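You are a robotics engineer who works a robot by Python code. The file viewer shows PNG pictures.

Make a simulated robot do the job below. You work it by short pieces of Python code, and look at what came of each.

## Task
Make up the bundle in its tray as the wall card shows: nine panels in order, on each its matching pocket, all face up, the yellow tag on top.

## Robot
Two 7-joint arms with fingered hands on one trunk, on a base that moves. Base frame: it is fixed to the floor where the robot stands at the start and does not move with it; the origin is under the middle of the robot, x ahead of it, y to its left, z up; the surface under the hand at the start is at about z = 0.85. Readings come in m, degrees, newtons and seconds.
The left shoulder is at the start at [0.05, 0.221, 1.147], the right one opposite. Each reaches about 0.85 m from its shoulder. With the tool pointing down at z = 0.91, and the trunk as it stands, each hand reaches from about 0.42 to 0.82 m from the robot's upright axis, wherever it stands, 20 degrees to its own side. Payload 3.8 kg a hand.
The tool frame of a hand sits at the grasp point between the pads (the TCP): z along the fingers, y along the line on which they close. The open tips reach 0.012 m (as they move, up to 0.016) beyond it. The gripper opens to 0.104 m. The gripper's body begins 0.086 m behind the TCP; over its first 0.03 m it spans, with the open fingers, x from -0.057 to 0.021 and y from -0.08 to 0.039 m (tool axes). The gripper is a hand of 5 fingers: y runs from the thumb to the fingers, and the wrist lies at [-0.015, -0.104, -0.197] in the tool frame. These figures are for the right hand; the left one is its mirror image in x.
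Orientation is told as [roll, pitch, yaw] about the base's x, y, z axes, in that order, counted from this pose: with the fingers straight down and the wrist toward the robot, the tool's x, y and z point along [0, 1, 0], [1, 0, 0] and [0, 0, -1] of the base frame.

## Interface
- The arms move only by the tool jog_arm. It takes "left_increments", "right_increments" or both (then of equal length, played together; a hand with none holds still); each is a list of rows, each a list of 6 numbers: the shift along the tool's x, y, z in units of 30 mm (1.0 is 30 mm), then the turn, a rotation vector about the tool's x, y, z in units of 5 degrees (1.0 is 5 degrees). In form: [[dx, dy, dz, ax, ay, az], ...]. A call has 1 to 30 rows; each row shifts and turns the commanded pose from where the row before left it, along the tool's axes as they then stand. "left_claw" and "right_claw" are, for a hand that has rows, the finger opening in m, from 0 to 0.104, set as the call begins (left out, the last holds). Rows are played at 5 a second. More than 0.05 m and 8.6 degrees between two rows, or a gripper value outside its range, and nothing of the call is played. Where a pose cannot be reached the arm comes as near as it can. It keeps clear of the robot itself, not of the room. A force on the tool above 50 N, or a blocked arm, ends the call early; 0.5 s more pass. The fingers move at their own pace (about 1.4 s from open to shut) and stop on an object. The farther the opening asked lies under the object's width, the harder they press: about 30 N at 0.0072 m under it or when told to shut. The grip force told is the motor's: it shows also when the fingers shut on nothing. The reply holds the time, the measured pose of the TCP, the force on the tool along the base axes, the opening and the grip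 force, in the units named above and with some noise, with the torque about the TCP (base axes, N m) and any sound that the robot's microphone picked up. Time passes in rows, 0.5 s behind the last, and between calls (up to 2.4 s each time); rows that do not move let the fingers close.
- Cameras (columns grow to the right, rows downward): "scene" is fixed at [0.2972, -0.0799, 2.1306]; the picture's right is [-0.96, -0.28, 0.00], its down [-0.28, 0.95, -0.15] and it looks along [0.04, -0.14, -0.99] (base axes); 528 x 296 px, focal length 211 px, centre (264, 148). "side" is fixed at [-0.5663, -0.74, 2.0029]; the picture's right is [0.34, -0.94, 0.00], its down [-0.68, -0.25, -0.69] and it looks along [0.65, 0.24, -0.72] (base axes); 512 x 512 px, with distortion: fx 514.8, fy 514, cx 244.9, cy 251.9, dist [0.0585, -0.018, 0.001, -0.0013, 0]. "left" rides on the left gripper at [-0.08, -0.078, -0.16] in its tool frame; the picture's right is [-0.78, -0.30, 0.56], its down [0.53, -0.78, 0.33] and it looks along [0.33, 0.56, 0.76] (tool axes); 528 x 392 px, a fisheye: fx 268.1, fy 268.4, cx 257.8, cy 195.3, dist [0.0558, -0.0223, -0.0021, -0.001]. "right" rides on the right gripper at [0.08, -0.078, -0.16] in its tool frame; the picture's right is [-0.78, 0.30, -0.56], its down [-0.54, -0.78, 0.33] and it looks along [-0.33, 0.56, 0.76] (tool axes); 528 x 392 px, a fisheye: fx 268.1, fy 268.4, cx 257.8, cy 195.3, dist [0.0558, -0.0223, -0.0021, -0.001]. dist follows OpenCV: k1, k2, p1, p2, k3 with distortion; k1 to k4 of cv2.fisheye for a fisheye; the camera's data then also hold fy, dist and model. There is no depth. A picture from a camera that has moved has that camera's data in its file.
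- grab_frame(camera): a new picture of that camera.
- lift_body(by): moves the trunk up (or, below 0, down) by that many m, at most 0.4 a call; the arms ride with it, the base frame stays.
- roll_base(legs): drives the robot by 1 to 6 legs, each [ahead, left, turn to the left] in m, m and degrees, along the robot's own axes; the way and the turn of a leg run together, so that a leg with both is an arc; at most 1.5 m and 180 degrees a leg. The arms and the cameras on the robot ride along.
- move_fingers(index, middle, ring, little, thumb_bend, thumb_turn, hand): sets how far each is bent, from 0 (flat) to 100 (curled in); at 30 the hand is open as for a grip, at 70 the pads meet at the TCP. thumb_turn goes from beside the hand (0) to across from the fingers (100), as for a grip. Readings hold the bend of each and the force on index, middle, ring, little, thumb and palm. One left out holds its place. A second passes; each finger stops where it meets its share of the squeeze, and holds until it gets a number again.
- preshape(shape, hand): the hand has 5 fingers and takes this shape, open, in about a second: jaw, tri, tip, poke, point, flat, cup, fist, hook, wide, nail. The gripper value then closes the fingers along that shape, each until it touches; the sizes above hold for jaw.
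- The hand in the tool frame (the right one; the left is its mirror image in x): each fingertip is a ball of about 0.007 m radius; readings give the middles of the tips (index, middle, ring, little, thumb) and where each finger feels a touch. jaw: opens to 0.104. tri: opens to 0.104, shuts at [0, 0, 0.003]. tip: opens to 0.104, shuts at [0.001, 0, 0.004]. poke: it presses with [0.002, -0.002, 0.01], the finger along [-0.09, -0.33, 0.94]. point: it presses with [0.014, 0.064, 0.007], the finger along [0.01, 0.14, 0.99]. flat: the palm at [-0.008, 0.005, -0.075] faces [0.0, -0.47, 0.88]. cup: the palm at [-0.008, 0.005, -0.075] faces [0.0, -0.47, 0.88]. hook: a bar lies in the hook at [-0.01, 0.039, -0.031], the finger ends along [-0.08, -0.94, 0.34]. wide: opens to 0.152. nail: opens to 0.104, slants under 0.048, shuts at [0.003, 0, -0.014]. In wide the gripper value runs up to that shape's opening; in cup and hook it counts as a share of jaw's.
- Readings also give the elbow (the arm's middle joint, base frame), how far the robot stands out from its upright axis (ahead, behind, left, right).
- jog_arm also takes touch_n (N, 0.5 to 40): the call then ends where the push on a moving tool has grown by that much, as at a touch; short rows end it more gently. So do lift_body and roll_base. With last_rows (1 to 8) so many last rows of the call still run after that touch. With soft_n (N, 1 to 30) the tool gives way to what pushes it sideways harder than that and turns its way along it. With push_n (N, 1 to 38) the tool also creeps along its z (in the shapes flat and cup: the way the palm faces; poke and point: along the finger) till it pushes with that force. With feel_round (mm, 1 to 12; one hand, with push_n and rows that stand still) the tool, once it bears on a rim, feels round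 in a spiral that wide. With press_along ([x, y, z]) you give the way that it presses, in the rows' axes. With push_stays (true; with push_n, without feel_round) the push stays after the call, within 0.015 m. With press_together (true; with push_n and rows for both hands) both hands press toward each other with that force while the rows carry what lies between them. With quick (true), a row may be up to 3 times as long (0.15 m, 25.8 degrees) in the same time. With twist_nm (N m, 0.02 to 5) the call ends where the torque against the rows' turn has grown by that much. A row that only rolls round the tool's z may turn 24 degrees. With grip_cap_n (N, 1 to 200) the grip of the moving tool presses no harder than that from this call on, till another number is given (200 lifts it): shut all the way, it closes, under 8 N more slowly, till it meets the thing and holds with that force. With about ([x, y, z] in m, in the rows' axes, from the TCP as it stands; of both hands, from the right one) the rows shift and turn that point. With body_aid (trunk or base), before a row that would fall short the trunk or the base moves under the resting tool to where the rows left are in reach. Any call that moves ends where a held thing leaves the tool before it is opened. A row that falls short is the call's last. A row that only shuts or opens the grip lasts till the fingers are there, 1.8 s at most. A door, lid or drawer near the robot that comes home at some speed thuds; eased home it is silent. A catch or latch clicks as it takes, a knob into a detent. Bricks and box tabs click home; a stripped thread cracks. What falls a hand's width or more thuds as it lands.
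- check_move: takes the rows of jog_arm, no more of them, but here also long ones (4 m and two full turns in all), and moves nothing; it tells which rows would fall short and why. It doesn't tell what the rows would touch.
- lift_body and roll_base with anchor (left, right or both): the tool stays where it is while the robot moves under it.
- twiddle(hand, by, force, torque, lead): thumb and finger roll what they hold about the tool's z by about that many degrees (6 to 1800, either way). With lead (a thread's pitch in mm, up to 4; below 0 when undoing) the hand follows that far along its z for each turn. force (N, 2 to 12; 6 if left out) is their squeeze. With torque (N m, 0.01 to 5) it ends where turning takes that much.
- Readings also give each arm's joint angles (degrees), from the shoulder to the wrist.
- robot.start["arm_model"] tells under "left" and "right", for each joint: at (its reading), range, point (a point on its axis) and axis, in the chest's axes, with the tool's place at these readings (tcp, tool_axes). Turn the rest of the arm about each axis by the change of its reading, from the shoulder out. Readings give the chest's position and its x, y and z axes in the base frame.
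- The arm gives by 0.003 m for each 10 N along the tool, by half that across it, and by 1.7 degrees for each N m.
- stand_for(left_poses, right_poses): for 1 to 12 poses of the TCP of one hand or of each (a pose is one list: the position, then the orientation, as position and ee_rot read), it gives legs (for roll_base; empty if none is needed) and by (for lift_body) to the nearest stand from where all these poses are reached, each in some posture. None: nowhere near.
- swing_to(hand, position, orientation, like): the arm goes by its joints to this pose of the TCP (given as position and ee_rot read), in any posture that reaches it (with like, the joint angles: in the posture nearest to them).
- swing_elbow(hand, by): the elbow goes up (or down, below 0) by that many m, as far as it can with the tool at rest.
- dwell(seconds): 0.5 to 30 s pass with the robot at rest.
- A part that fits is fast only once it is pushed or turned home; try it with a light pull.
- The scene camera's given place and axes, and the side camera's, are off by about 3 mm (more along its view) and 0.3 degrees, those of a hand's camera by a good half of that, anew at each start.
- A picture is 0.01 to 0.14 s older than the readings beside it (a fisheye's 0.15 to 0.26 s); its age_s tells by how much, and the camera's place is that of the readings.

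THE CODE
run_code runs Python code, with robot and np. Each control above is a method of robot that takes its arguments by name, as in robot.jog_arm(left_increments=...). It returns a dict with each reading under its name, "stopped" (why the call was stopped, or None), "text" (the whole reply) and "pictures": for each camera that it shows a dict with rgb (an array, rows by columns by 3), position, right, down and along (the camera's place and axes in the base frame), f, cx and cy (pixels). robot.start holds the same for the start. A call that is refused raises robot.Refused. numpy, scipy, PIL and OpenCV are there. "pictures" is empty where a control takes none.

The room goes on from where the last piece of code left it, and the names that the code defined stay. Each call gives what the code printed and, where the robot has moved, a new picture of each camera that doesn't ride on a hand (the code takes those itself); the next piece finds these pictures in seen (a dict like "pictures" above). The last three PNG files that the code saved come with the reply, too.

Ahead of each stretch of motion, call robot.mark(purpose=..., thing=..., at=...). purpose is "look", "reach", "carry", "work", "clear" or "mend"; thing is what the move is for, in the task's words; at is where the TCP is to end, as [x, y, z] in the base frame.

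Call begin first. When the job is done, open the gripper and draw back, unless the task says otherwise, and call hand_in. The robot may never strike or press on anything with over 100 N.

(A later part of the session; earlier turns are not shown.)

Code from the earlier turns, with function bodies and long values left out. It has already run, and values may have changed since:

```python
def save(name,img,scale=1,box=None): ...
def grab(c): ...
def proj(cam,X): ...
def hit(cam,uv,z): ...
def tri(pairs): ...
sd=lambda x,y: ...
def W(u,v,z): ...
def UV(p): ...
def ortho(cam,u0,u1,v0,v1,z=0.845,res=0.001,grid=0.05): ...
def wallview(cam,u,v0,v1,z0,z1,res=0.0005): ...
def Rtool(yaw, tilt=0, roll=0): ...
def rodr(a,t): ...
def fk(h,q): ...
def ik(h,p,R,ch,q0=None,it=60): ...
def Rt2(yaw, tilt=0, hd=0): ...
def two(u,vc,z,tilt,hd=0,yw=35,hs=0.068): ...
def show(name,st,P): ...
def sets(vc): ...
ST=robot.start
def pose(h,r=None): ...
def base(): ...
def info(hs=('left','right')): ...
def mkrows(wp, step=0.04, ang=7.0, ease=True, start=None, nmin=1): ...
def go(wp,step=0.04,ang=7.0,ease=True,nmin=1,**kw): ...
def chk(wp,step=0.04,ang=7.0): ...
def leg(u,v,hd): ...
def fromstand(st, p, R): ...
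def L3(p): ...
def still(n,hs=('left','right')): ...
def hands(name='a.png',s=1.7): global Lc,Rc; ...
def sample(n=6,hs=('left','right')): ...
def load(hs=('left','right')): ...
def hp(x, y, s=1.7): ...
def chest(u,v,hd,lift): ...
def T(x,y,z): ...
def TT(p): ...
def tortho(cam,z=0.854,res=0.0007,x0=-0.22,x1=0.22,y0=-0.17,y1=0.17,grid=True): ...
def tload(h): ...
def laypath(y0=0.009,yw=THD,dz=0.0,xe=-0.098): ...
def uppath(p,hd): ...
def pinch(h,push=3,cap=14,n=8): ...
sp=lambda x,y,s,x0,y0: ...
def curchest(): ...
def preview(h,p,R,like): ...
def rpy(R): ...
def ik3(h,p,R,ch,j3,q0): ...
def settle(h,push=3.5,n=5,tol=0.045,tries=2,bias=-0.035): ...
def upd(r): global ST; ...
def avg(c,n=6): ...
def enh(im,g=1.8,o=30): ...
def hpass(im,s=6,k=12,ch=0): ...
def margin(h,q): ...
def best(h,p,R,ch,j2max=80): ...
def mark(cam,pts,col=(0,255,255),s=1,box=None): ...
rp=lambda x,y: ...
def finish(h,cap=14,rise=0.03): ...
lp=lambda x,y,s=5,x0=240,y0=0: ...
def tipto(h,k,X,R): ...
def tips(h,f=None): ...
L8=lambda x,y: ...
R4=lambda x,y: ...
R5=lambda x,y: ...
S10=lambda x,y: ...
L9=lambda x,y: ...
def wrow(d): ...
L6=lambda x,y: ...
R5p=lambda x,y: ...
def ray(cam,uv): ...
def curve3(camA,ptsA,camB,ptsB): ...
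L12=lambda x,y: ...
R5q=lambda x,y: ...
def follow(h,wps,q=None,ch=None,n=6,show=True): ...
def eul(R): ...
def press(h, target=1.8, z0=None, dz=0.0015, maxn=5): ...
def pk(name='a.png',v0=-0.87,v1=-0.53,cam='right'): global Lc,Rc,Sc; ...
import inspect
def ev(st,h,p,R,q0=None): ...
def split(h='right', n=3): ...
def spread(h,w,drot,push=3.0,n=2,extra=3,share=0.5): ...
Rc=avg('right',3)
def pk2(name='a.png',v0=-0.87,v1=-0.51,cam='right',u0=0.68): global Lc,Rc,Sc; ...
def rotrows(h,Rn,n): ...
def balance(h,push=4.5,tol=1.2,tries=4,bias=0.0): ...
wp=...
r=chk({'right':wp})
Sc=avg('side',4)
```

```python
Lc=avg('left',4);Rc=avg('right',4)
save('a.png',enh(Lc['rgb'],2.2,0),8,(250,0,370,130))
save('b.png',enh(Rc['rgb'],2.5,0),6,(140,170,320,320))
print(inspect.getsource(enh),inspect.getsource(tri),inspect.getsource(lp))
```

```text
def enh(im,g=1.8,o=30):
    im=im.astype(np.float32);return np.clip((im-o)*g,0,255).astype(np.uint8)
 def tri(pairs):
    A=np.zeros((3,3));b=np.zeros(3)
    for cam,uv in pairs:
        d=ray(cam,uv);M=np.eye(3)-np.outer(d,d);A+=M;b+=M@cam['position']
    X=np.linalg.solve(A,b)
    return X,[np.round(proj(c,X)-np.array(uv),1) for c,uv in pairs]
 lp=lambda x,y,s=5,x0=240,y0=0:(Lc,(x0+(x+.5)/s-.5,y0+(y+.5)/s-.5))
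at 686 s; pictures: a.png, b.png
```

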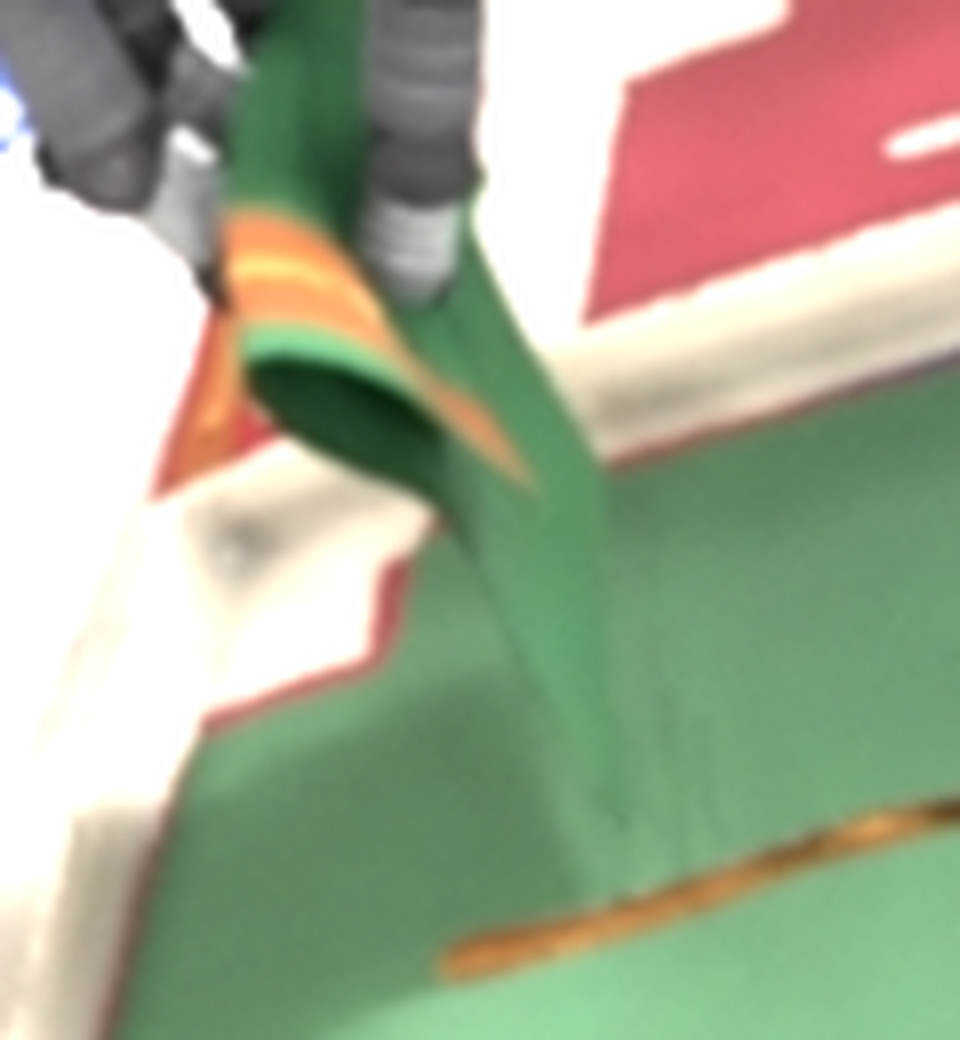

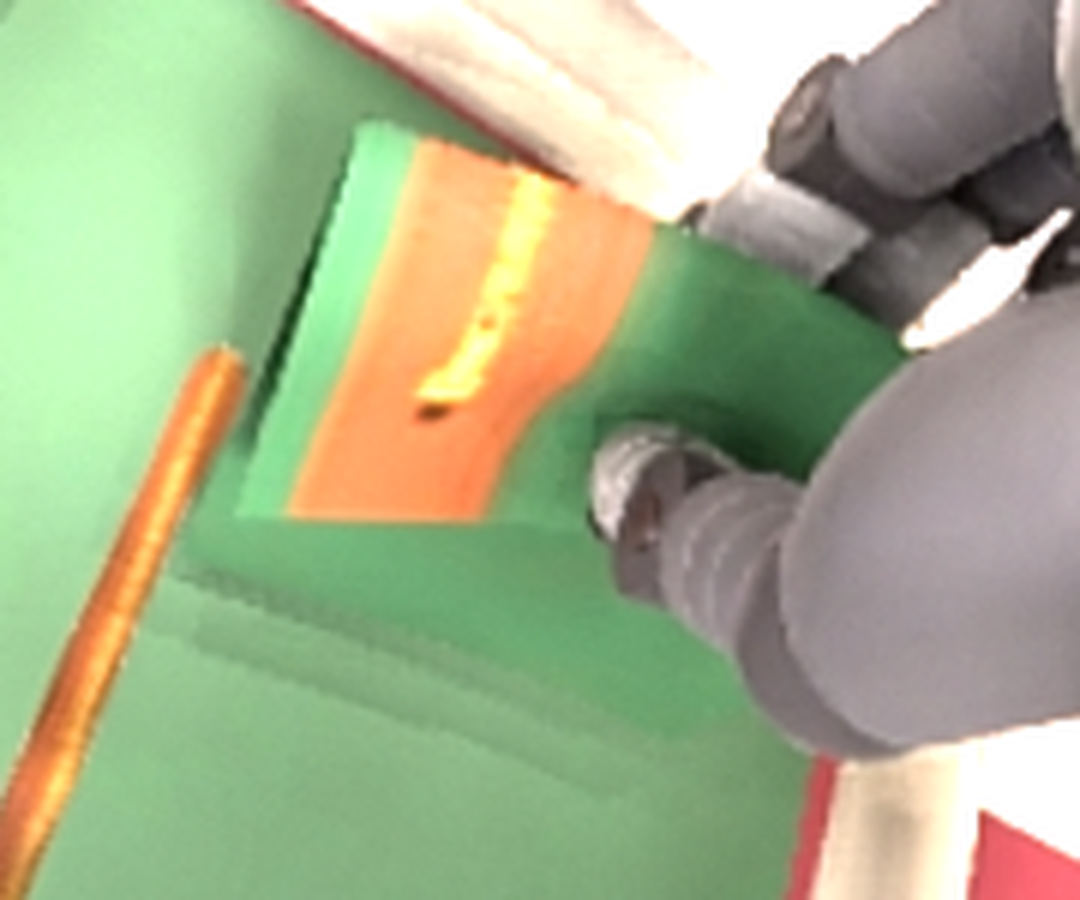

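```python
rp=lambda x,y,s=6,x0=140,y0=170:(Rc,(x0+(x+.5)/s-.5,y0+(y+.5)/s-.5))
for nm,a,b in [('far flap L',lp(625,830,8,250,0),rp(172,565)),('far flap R',lp(605,470,8,250,0),rp(680,740)),('near L',lp(545,505,8,250,0),rp(238,515)),('ridge L',lp(255,350,8,250,0),rp(360,122))]:
    X,e=tri([a,b]);print(nm,np.round(TT(X),3),e)
print(np.round(TT(pose('right')[0]),3))
for a,b in [(lp(440,965,8,250,0),rp(225,350))]:
    X,e=tri([a,b]);print('slit far',np.round(TT(X),3),e)
```

```text
far flap L [0.034 0.044 0.886] [array([ 1.7, -0.1]), array([ 0.9, -2.3])]
far flap R [ 0.041 -0.051  0.901] [array([ 0.2, -0. ]), array([ 0.1, -0.3])]
near L [0.01  0.055 0.964] [array([ 1.4, -0.1]), array([ 0.9, -2.2])]
ridge L [0.027 0.072 1.016] [array([0.5, 0.1]), array([ 0.4, -0.8])]
[0.03  0.016 0.994]
slit far [0.084 0.049 0.869] [array([0.6, 0. ]), array([ 0.3, -0.7])]
at 686 s; pictures: none, as the robot has not moved
```

```python
Y=0.013
wp=[(T(0.022,Y+0.002,0.975),Rtool(8,11,0)),(T(-0.015,Y+0.001,0.948),Rtool(9,9,0)),(T(-0.065,Y-0.001,0.922),Rtool(9,1,0)),(T(-0.122,Y-0.003,0.912),Rtool(9,-8,0))]
r=chk({'right':wp},step=0.02)
if 'every row is in reach' in r['text']:
    go({'right':wp},step=0.02);info(['right'])
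```

```text
every row is in reach
right fingertips at the last pose, as now bent (base frame): [[0.373, -0.315, 0.907], [0.37, -0.331, 0.908], [0.363, -0.346, 0.912], [0.363, -0.362, 0.923], [0.359, -0.316, 0.912]]
t 688.9 base [ 0.099 -0.285  9.1  ] chest [-0.0244, -0.3021, 1.2151] [0.9708, -0.2268, -0.0781]
right uvz [ 0.4586 -0.1565  0.9114] rot [0.1 8.1 9. ] F [0.7, 0.9, -0.3] w 0.0063 g 10.3 ff [0.1, 0.1, 0.1, 0.0, 0.1, 0.0] q [  56   13  -74  112   26 -105   80] el [ 0.4  -0.5   1.04]
at 689 s; pictures: scene, side
```

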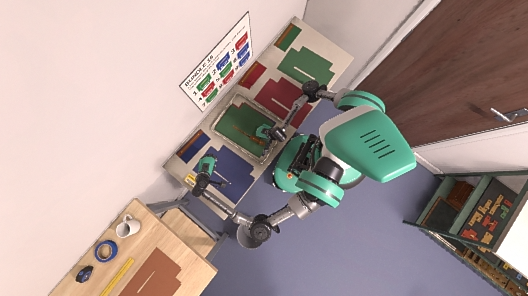

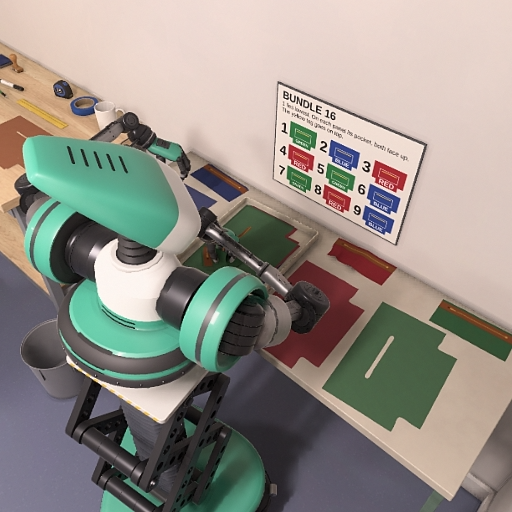

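```python
Lc=avg('left',3);Rc=avg('right',3)
save('a.png',enh(Lc['rgb'],1.8,0),5,(260,0,520,180))
save('b.png',enh(Rc['rgb'],2.0,0),4,(90,110,350,350))
```

```text
at 689 s; pictures: a.png, b.png
```

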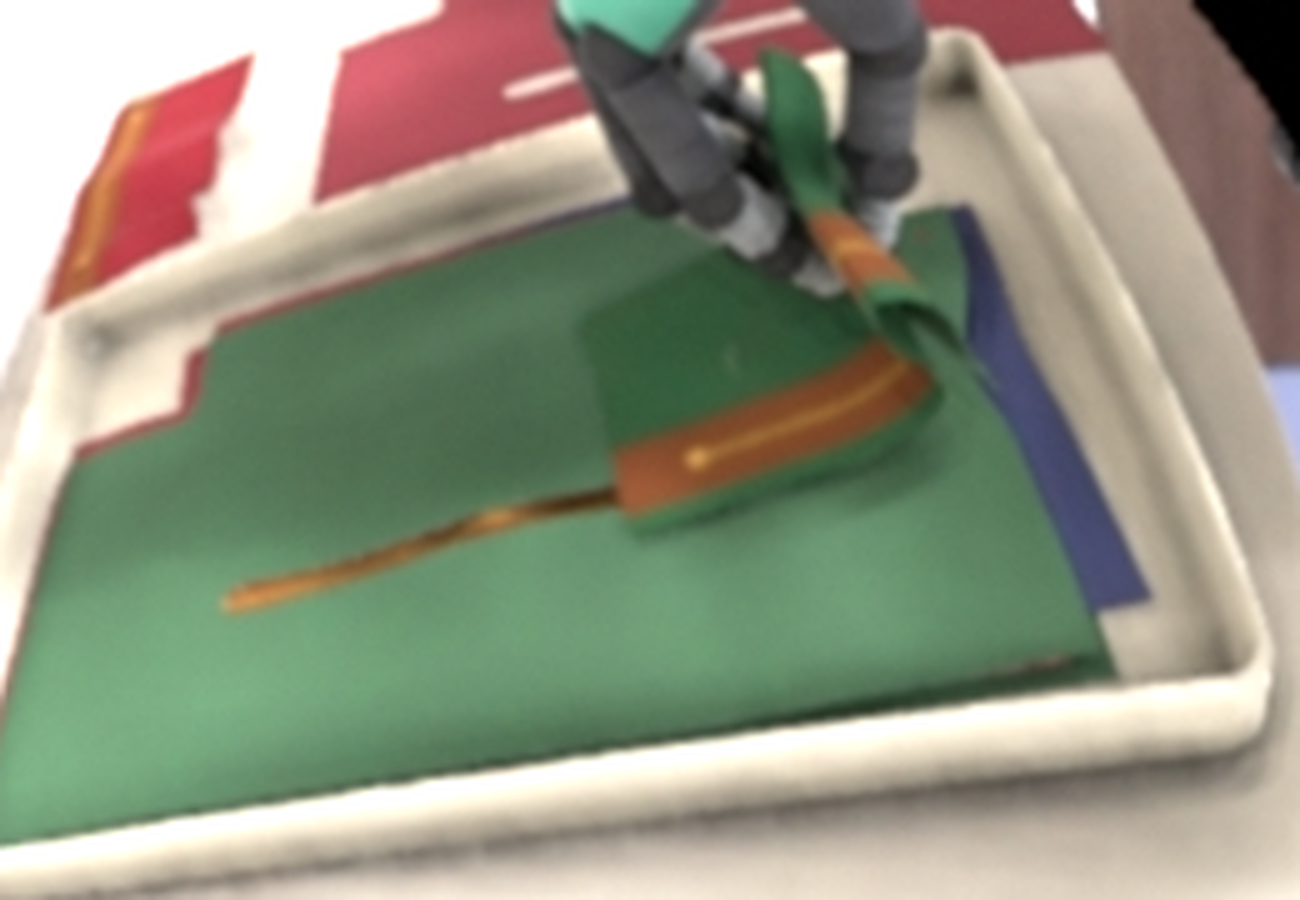

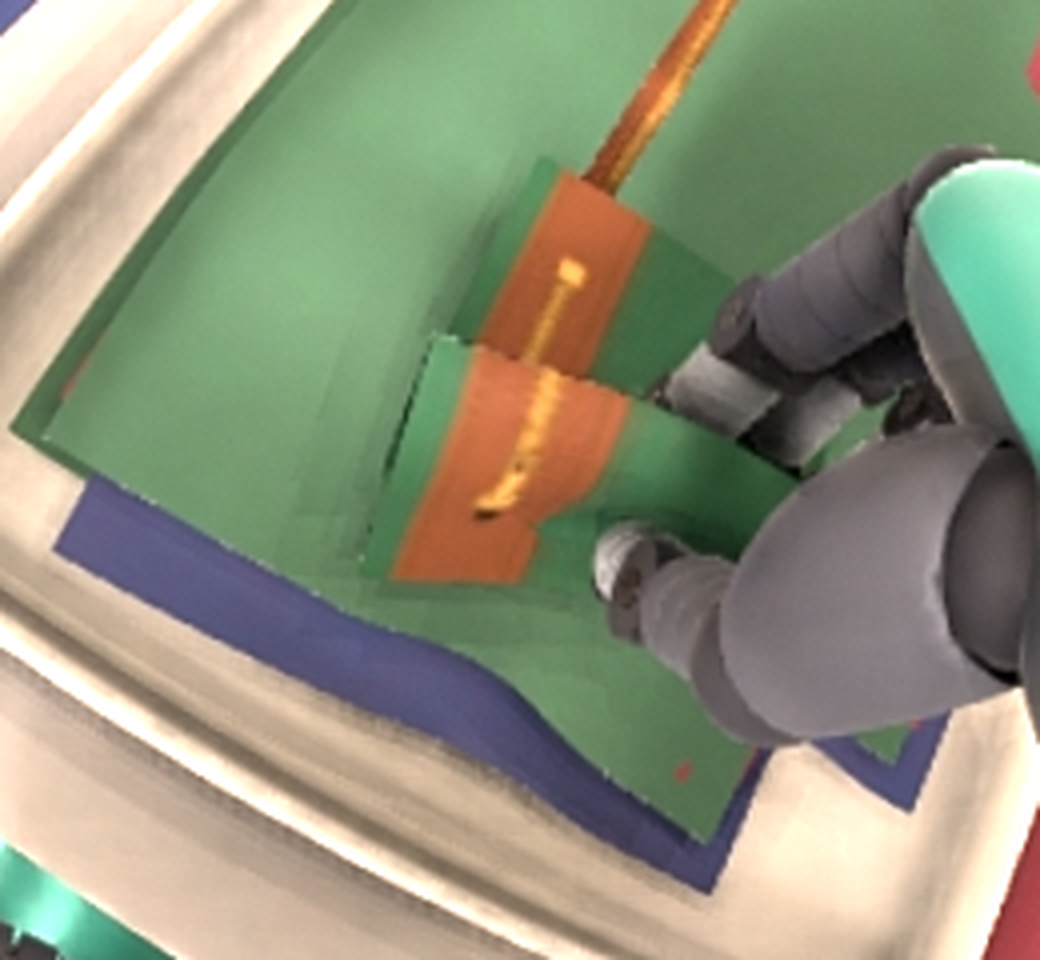

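```python
wp=[(T(-0.104,Y-0.002,0.897),Rtool(8.5,-7,0)),(T(-0.083,Y-0.001,0.884),Rtool(8,-3,0)),(T(-0.072,Y,0.878),Rtool(7.5,0.5,0))]
go({'right':wp},step=0.012)
press('right',2.2,z0=0.874);info(['right']);split()
```

```text
press z 0.8735 F 0.85 tx 0.034
  press z 0.8726 F 1.28 tx 0.036
  press z 0.8726 F 1.47 tx 0.012
t 693.9 base [ 0.099 -0.285  9.1  ] chest [-0.0238, -0.3015, 1.2131] [0.9708, -0.2268, -0.0783]
right uvz [ 0.5081 -0.149   0.8726] rot [-0.1 -0.6  7.8] F [-0.5, 0.6, 1.6] w 0.0064 g 9.7 ff [0.0, 0.0, 0.1, 0.0, 0.0, 0.1] q [ 56  14 -79 105  16 -95  81] el [ 0.4  -0.51  1.04]
  F 1.47 tx 0.012 thumb 1.75 fingers -0.28 Fuv [-0.42 -0.08] w 0.0064 tips [[np.float64(0.5173), np.float64(-0.1581), np.float64(0.8693)], [np.float64(0.5151), np.float64(-0.1752), np.float64(0.8722)], [np.float64(0.5022), np.float64(-0.148), np.float64(0.8716)]]
at 694 s; pictures: scene, side
```

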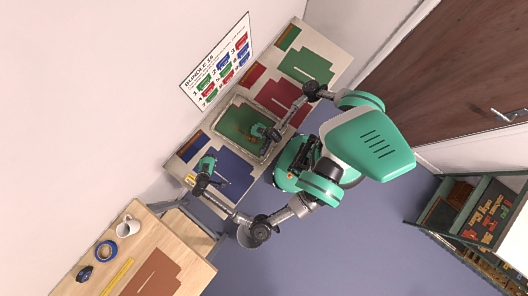

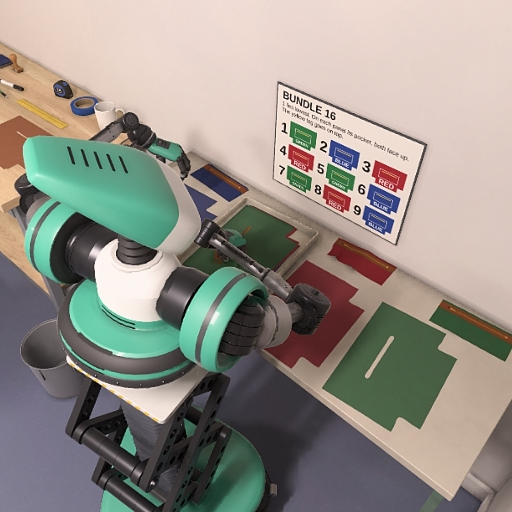

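```python
Lc=avg('left',3);Rc=avg('right',3)
save('a.png',enh(Lc['rgb'],1.8,0),5,(260,0,520,180))
save('b.png',enh(Rc['rgb'],2.0,0),4,(90,110,350,350))
```

```text
at 694 s; pictures: a.png, b.png
```

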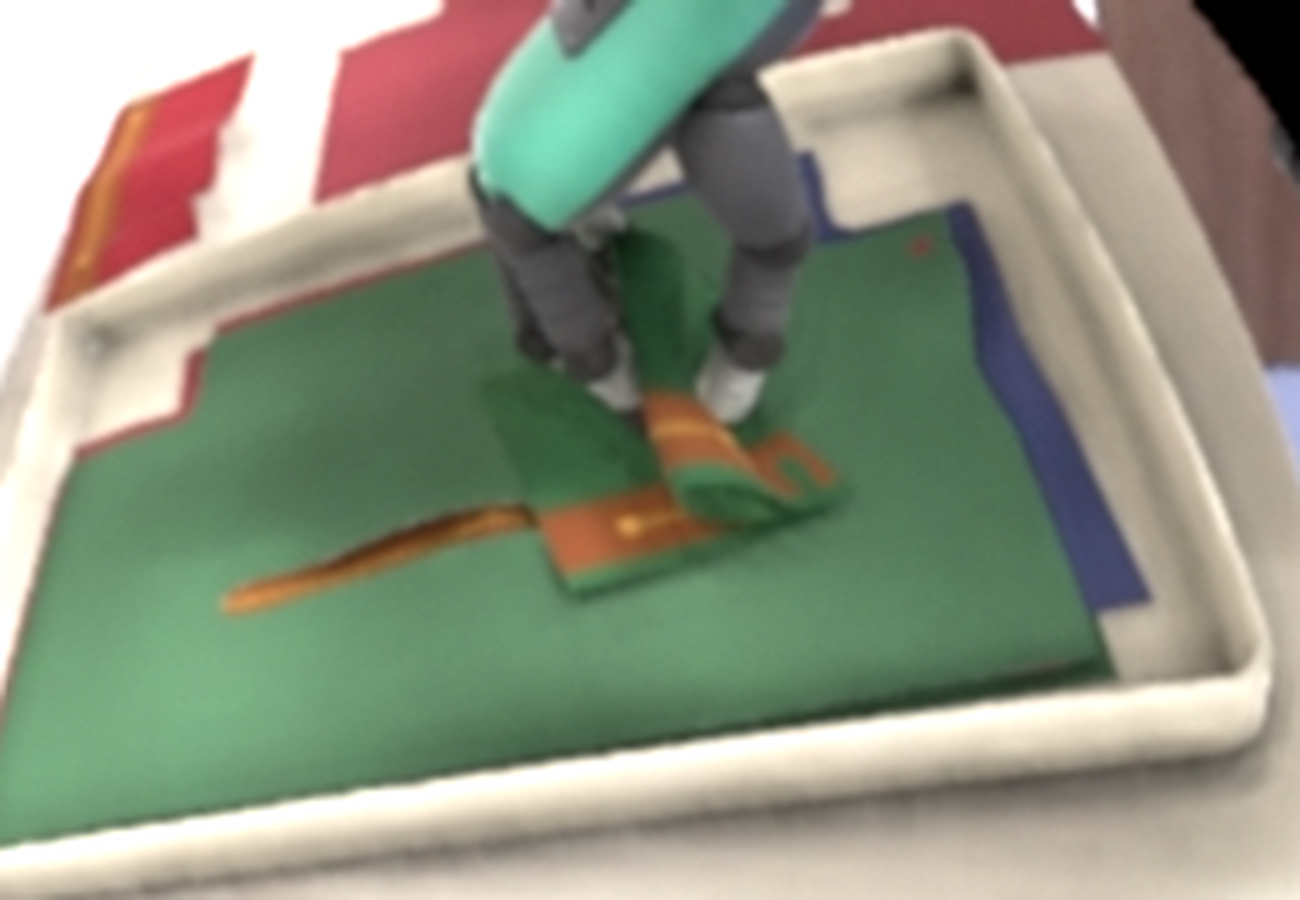

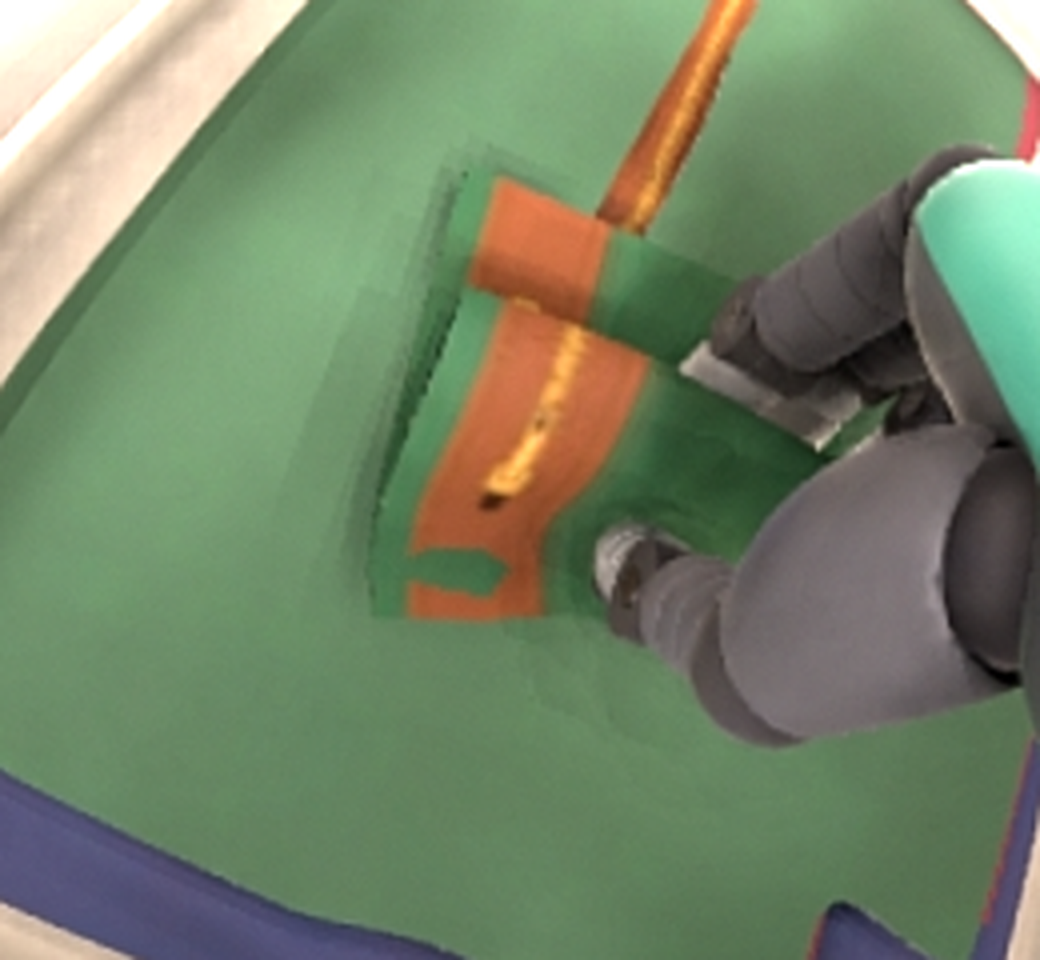

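```python
for nm,xy in [('farL',(570,598)),('farR',(478,385)),('nearL',(850,495)),('slit far',(222,605)),('slit mid',(520,517))]:
    c,uv=lp(*xy,5,260,0);print(nm,np.round(TT(hit(c,uv,0.867)),3))
save('a.png',np.hstack([enh(tortho(Lc,0.866),1.6,0),enh(tortho(Rc,0.866),1.8,0)]),1.5)
```

```text
farL [-0.026  0.075  0.867]
farR [ 0.002 -0.025  0.867]
nearL [-0.105  0.057  0.867]
slit far [0.087 0.047 0.867]
slit mid [-0.012  0.04   0.867]
at 694 s; pictures: a.png
```

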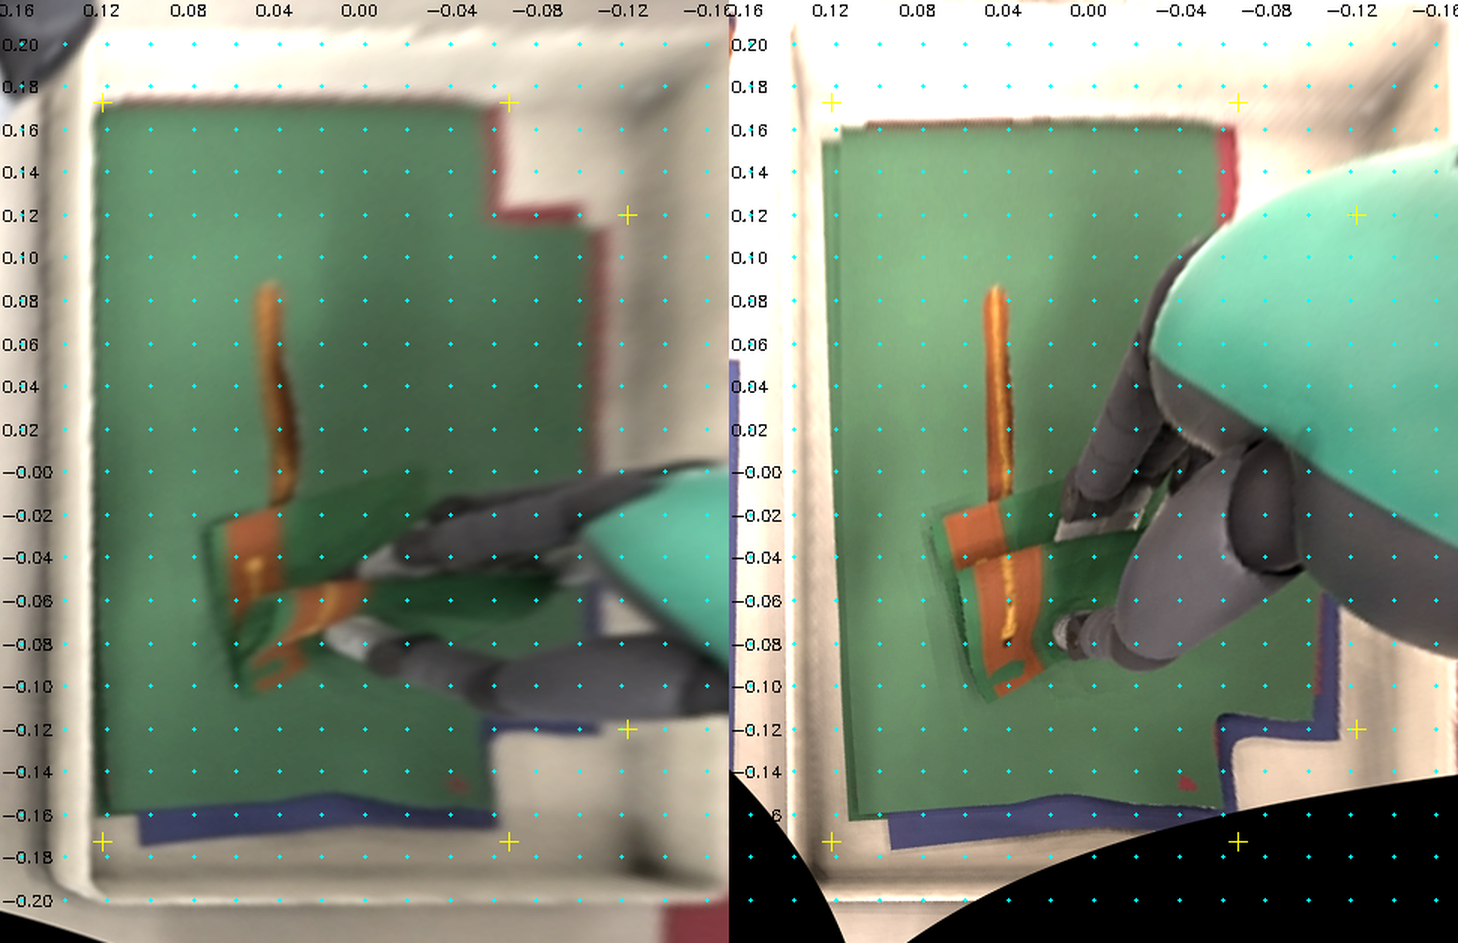

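```python
robot.mark(purpose='mend',thing='green pocket: unroll the fold under the pinch',at=[float(x) for x in T(-0.104,0.012,0.88)])
go({'right':[(T(-0.078,Y,0.880),Rtool(6.5,2,0)),(T(-0.104,Y-0.001,0.881),Rtool(4,6,0))]},step=0.01)
info(['right'])
```

```text
t 695.5 base [ 0.099 -0.285  9.1  ] chest [-0.0237, -0.3015, 1.2131] [0.9708, -0.2268, -0.0784]
right uvz [ 0.4746 -0.1538  0.8798] rot [ 0.1 -5.8  3.8] F [0.3, 0.2, 0.3] w 0.0063 g 9.8 ff [0.0, 0.0, 0.1, 0.0, 0.0, 0.0] q [  54   13  -83  111    8 -103   88] el [ 0.39 -0.5   1.02]
at 696 s; pictures: scene, side
```

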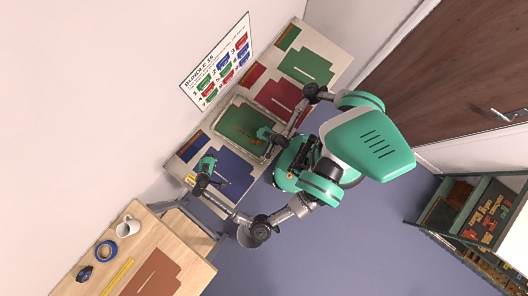

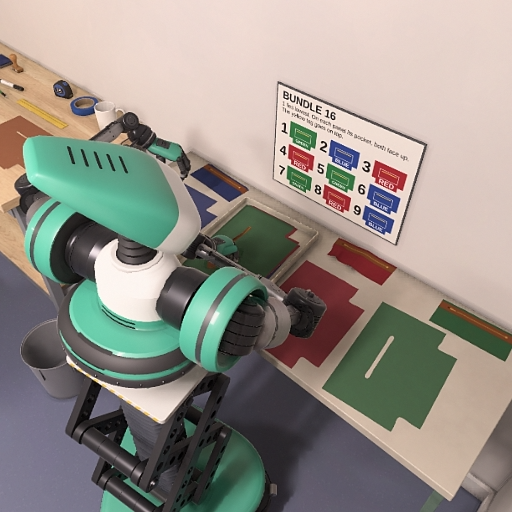

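```python
def tv():
    global Lc,Rc
    Lc=avg('left',3);Rc=avg('right',3)
    save('a.png',enh(Lc['rgb'],1.8,0),5,(260,0,520,180))
    save('b.png',np.hstack([enh(tortho(Lc,0.866),1.6,0),enh(tortho(Rc,0.866),1.8,0)]),1.5)
tv()
```

```text
at 696 s; pictures: a.png, b.png
```

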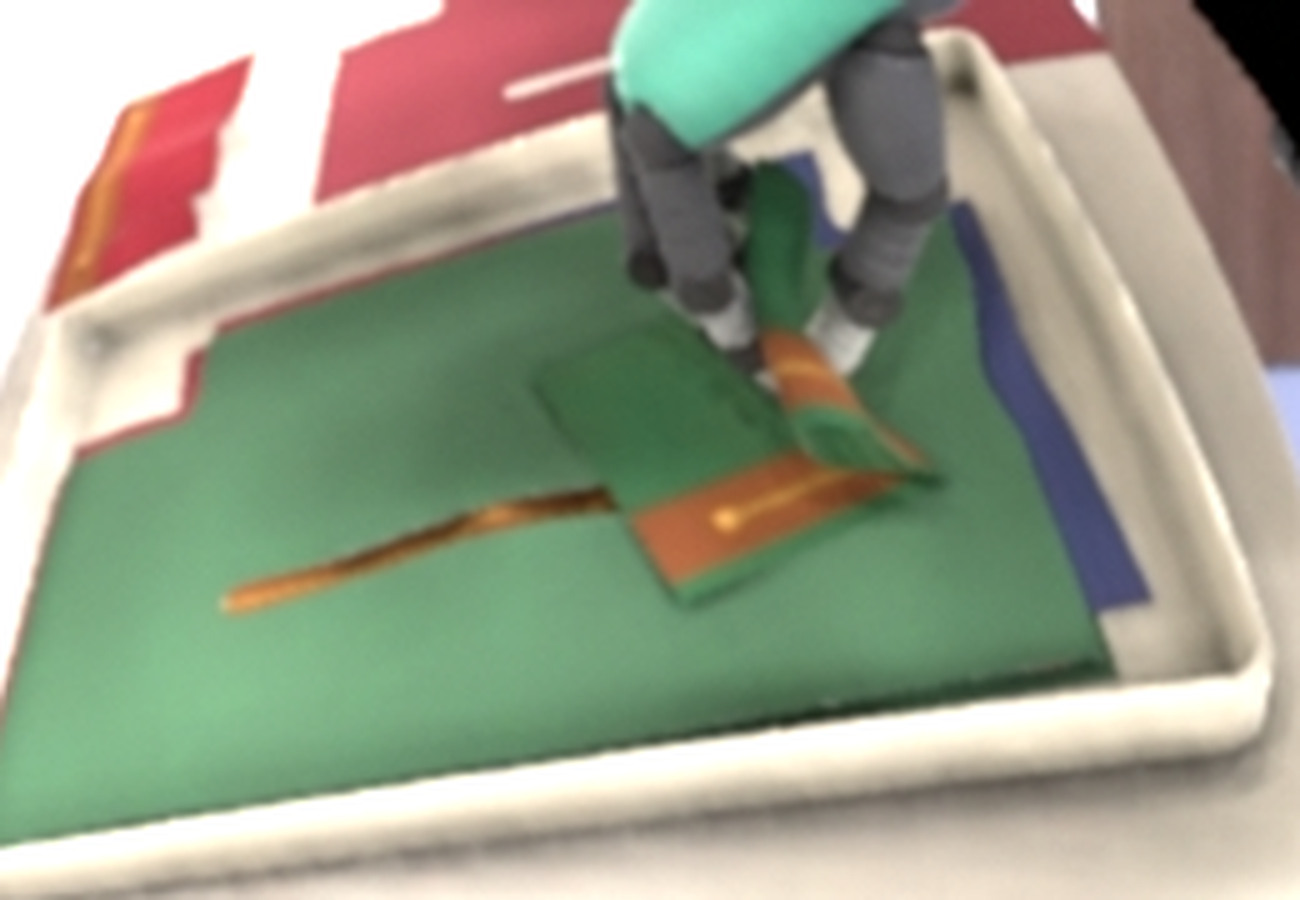

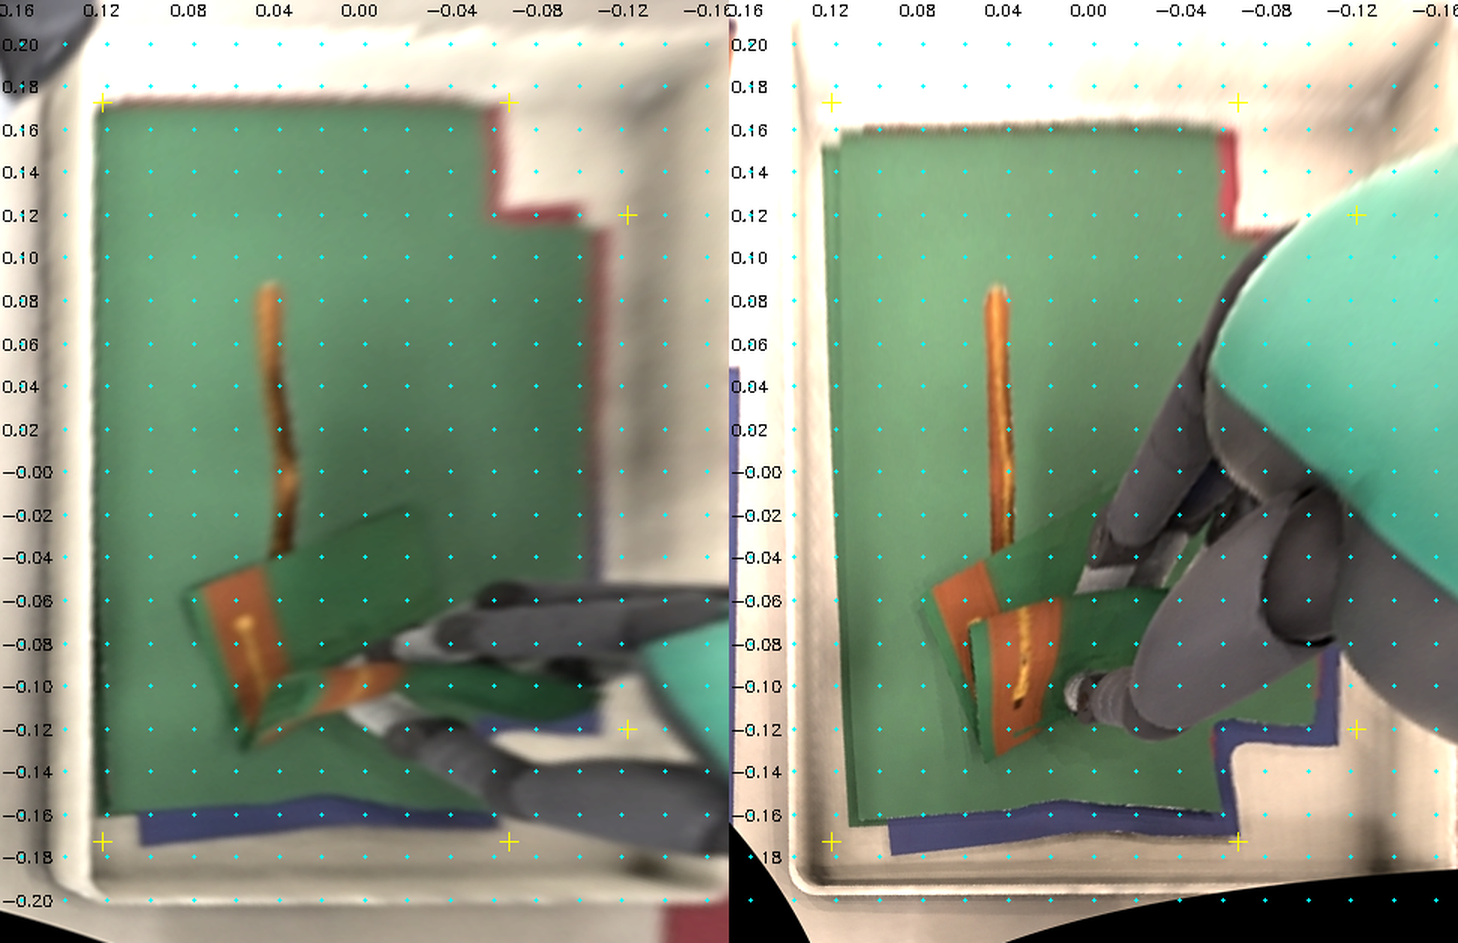

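```python
robot.mark(purpose='carry',thing='green pocket',at=[float(x) for x in T(-0.022,0.014,0.872)])
go({'right':[(T(-0.085,Y,0.880),Rtool(5,3,0)),(T(-0.071,Y,0.877),Rtool(6,0.3,0))]},step=0.012)
press('right',3.0,z0=0.8715);split()
spread('right',0.05,0.0,push=2.5,n=3,extra=1);split();info(['right'])
```

```text
press z 0.8720 F 2.57 tx 0.019
  F 2.57 tx 0.019 thumb 2.91 fingers -0.34 Fuv [-0.07  0.14] w 0.0064 tips [[np.float64(0.5161), np.float64(-0.1586), np.float64(0.8687)], [np.float64(0.5133), np.float64(-0.1755), np.float64(0.8716)], [np.float64(0.5013), np.float64(-0.1479), np.float64(0.871)]]
  F 1.20 tx -0.050 thumb -0.10 fingers 1.30 Fuv [-0.32 -0.02] w 0.0522 tips [[np.float64(0.5666), np.float64(-0.1532), np.float64(0.8677)], [np.float64(0.563), np.float64(-0.1697), np.float64(0.8727)], [np.float64(0.5014), np.float64(-0.1489), np.float64(0.8685)]]
t 699.5 base [ 0.099 -0.285  9.1  ] chest [-0.0237, -0.3015, 1.2129] [0.9708, -0.2268, -0.0785]
right uvz [ 0.5298 -0.1461  0.8714] rot [-0.1 -0.8  6. ] F [-0.3, 0.1, 1.2] w 0.0522 g 9.8 ff [0.0, 0.0, 0.0, 0.0, 0.1, 0.0] q [ 57  13 -78 100  16 -93  80] el [ 0.4  -0.5   1.04]
at 700 s; pictures: scene, side
```

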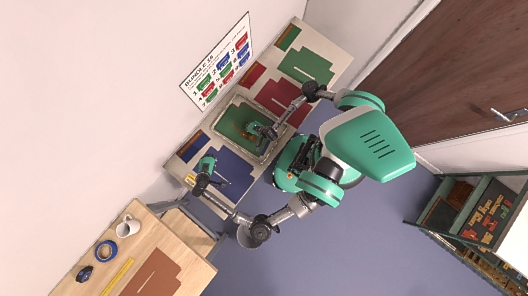

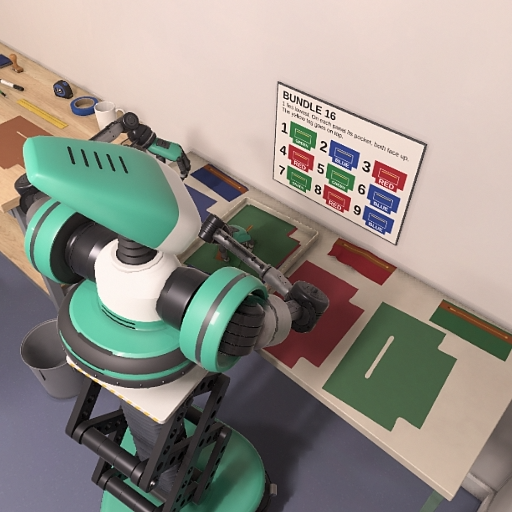

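```python
tv()
```

```text
at 700 s; pictures: a.png, b.png
```

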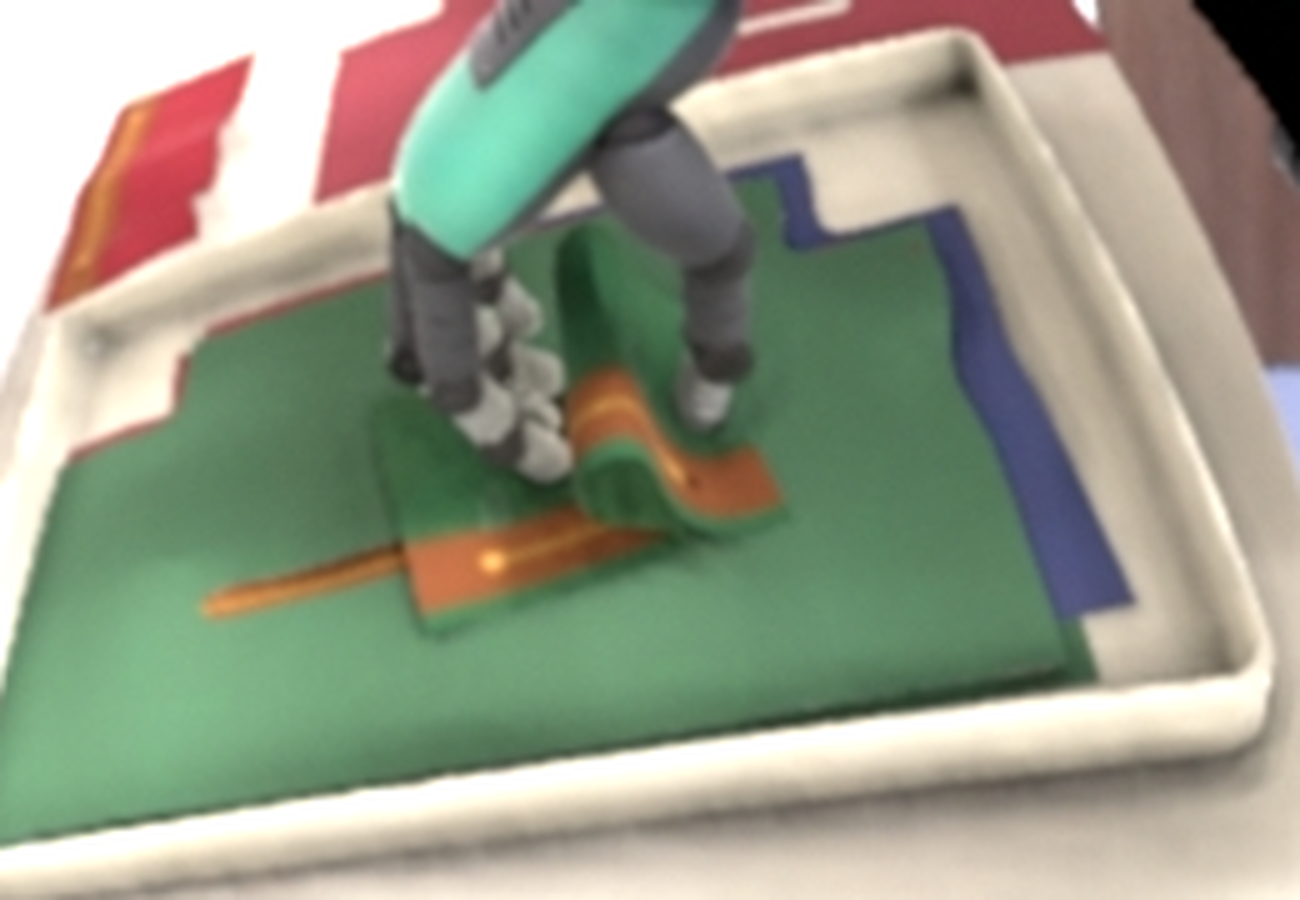

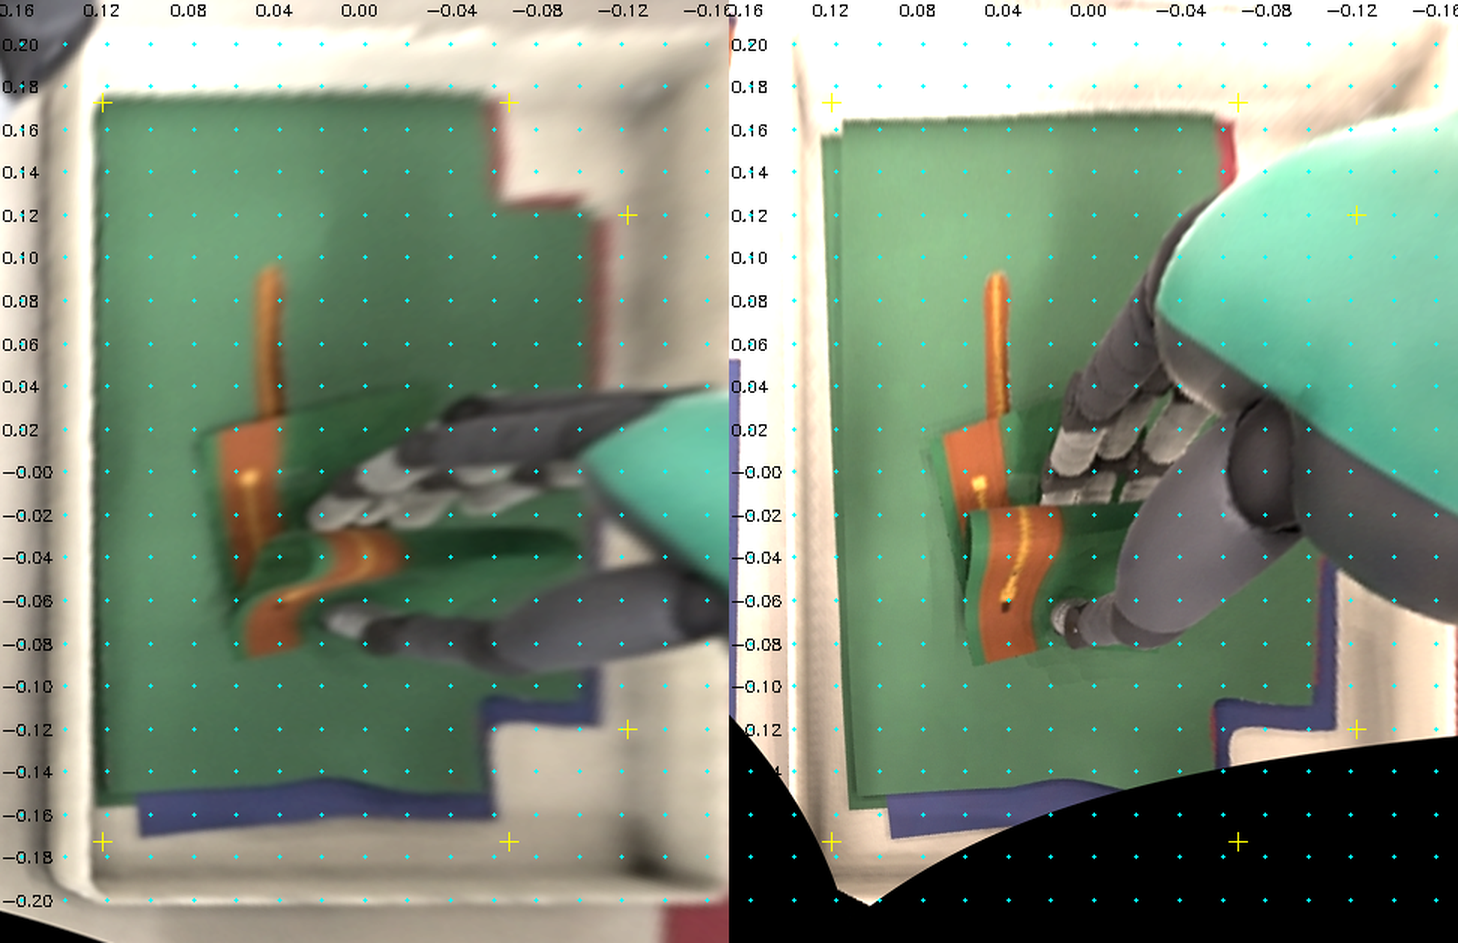

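```python
upd(robot.jog_arm(right_increments=[[0,0,0.02,-0.36,0,0]]+[[0]*6]*3,about=[0,0.033,0.01],push_n=3.0));Ft,Ff=split()
if Ft<1.3:
    upd(robot.jog_arm(right_increments=[[0,0,0,-0.2,0,0]]+[[0]*6]*3,about=[0,0.033,0.01],push_n=3.0));Ft,Ff=split()
if Ft>=1.3:
    spread('right',0.104,1.0,push=3.0,n=4,extra=1,share=0.42);split()
info(['right'])
```

```text
F 4.03 tx -0.011 thumb 2.04 fingers 1.99 Fuv [0.77 0.37] w 0.0358 tips [[np.float64(0.557), np.float64(-0.1552), np.float64(0.8694)], [np.float64(0.5538), np.float64(-0.1715), np.float64(0.873)], [np.float64(0.5099), np.float64(-0.1499), np.float64(0.8687)]]
  F 0.60 tx -0.018 thumb 0.15 fingers 0.45 Fuv [-0.19 -0.08] w 0.0972 tips [[np.float64(0.6187), np.float64(-0.1482), np.float64(0.8697)], [np.float64(0.6205), np.float64(-0.1653), np.float64(0.8739)], [np.float64(0.4987), np.float64(-0.1496), np.float64(0.8693)]]
t 703.0 base [ 0.099 -0.285  9.1  ] chest [-0.0237, -0.3015, 1.2129] [0.9708, -0.2268, -0.0785]
right uvz [ 0.558  -0.1437  0.8718] rot [-0.4 -1.5  6. ] F [-0.2, 0.0, 0.6] w 0.0972 g 0.0 ff [0.0, 0.0, 0.1, 0.0, 0.1, 0.0] q [ 58  12 -77  96  16 -90  78] el [ 0.41 -0.5   1.04]
at 703 s; pictures: scene, side
```

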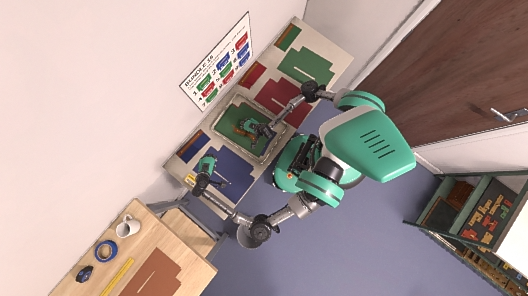

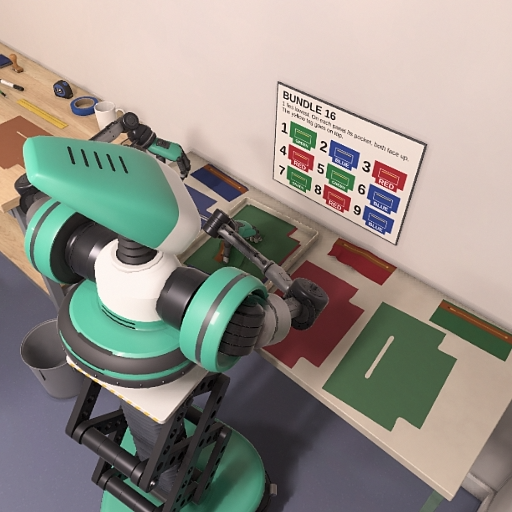

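```python
tv()
```

```text
at 706 s; pictures: a.png, b.png
```

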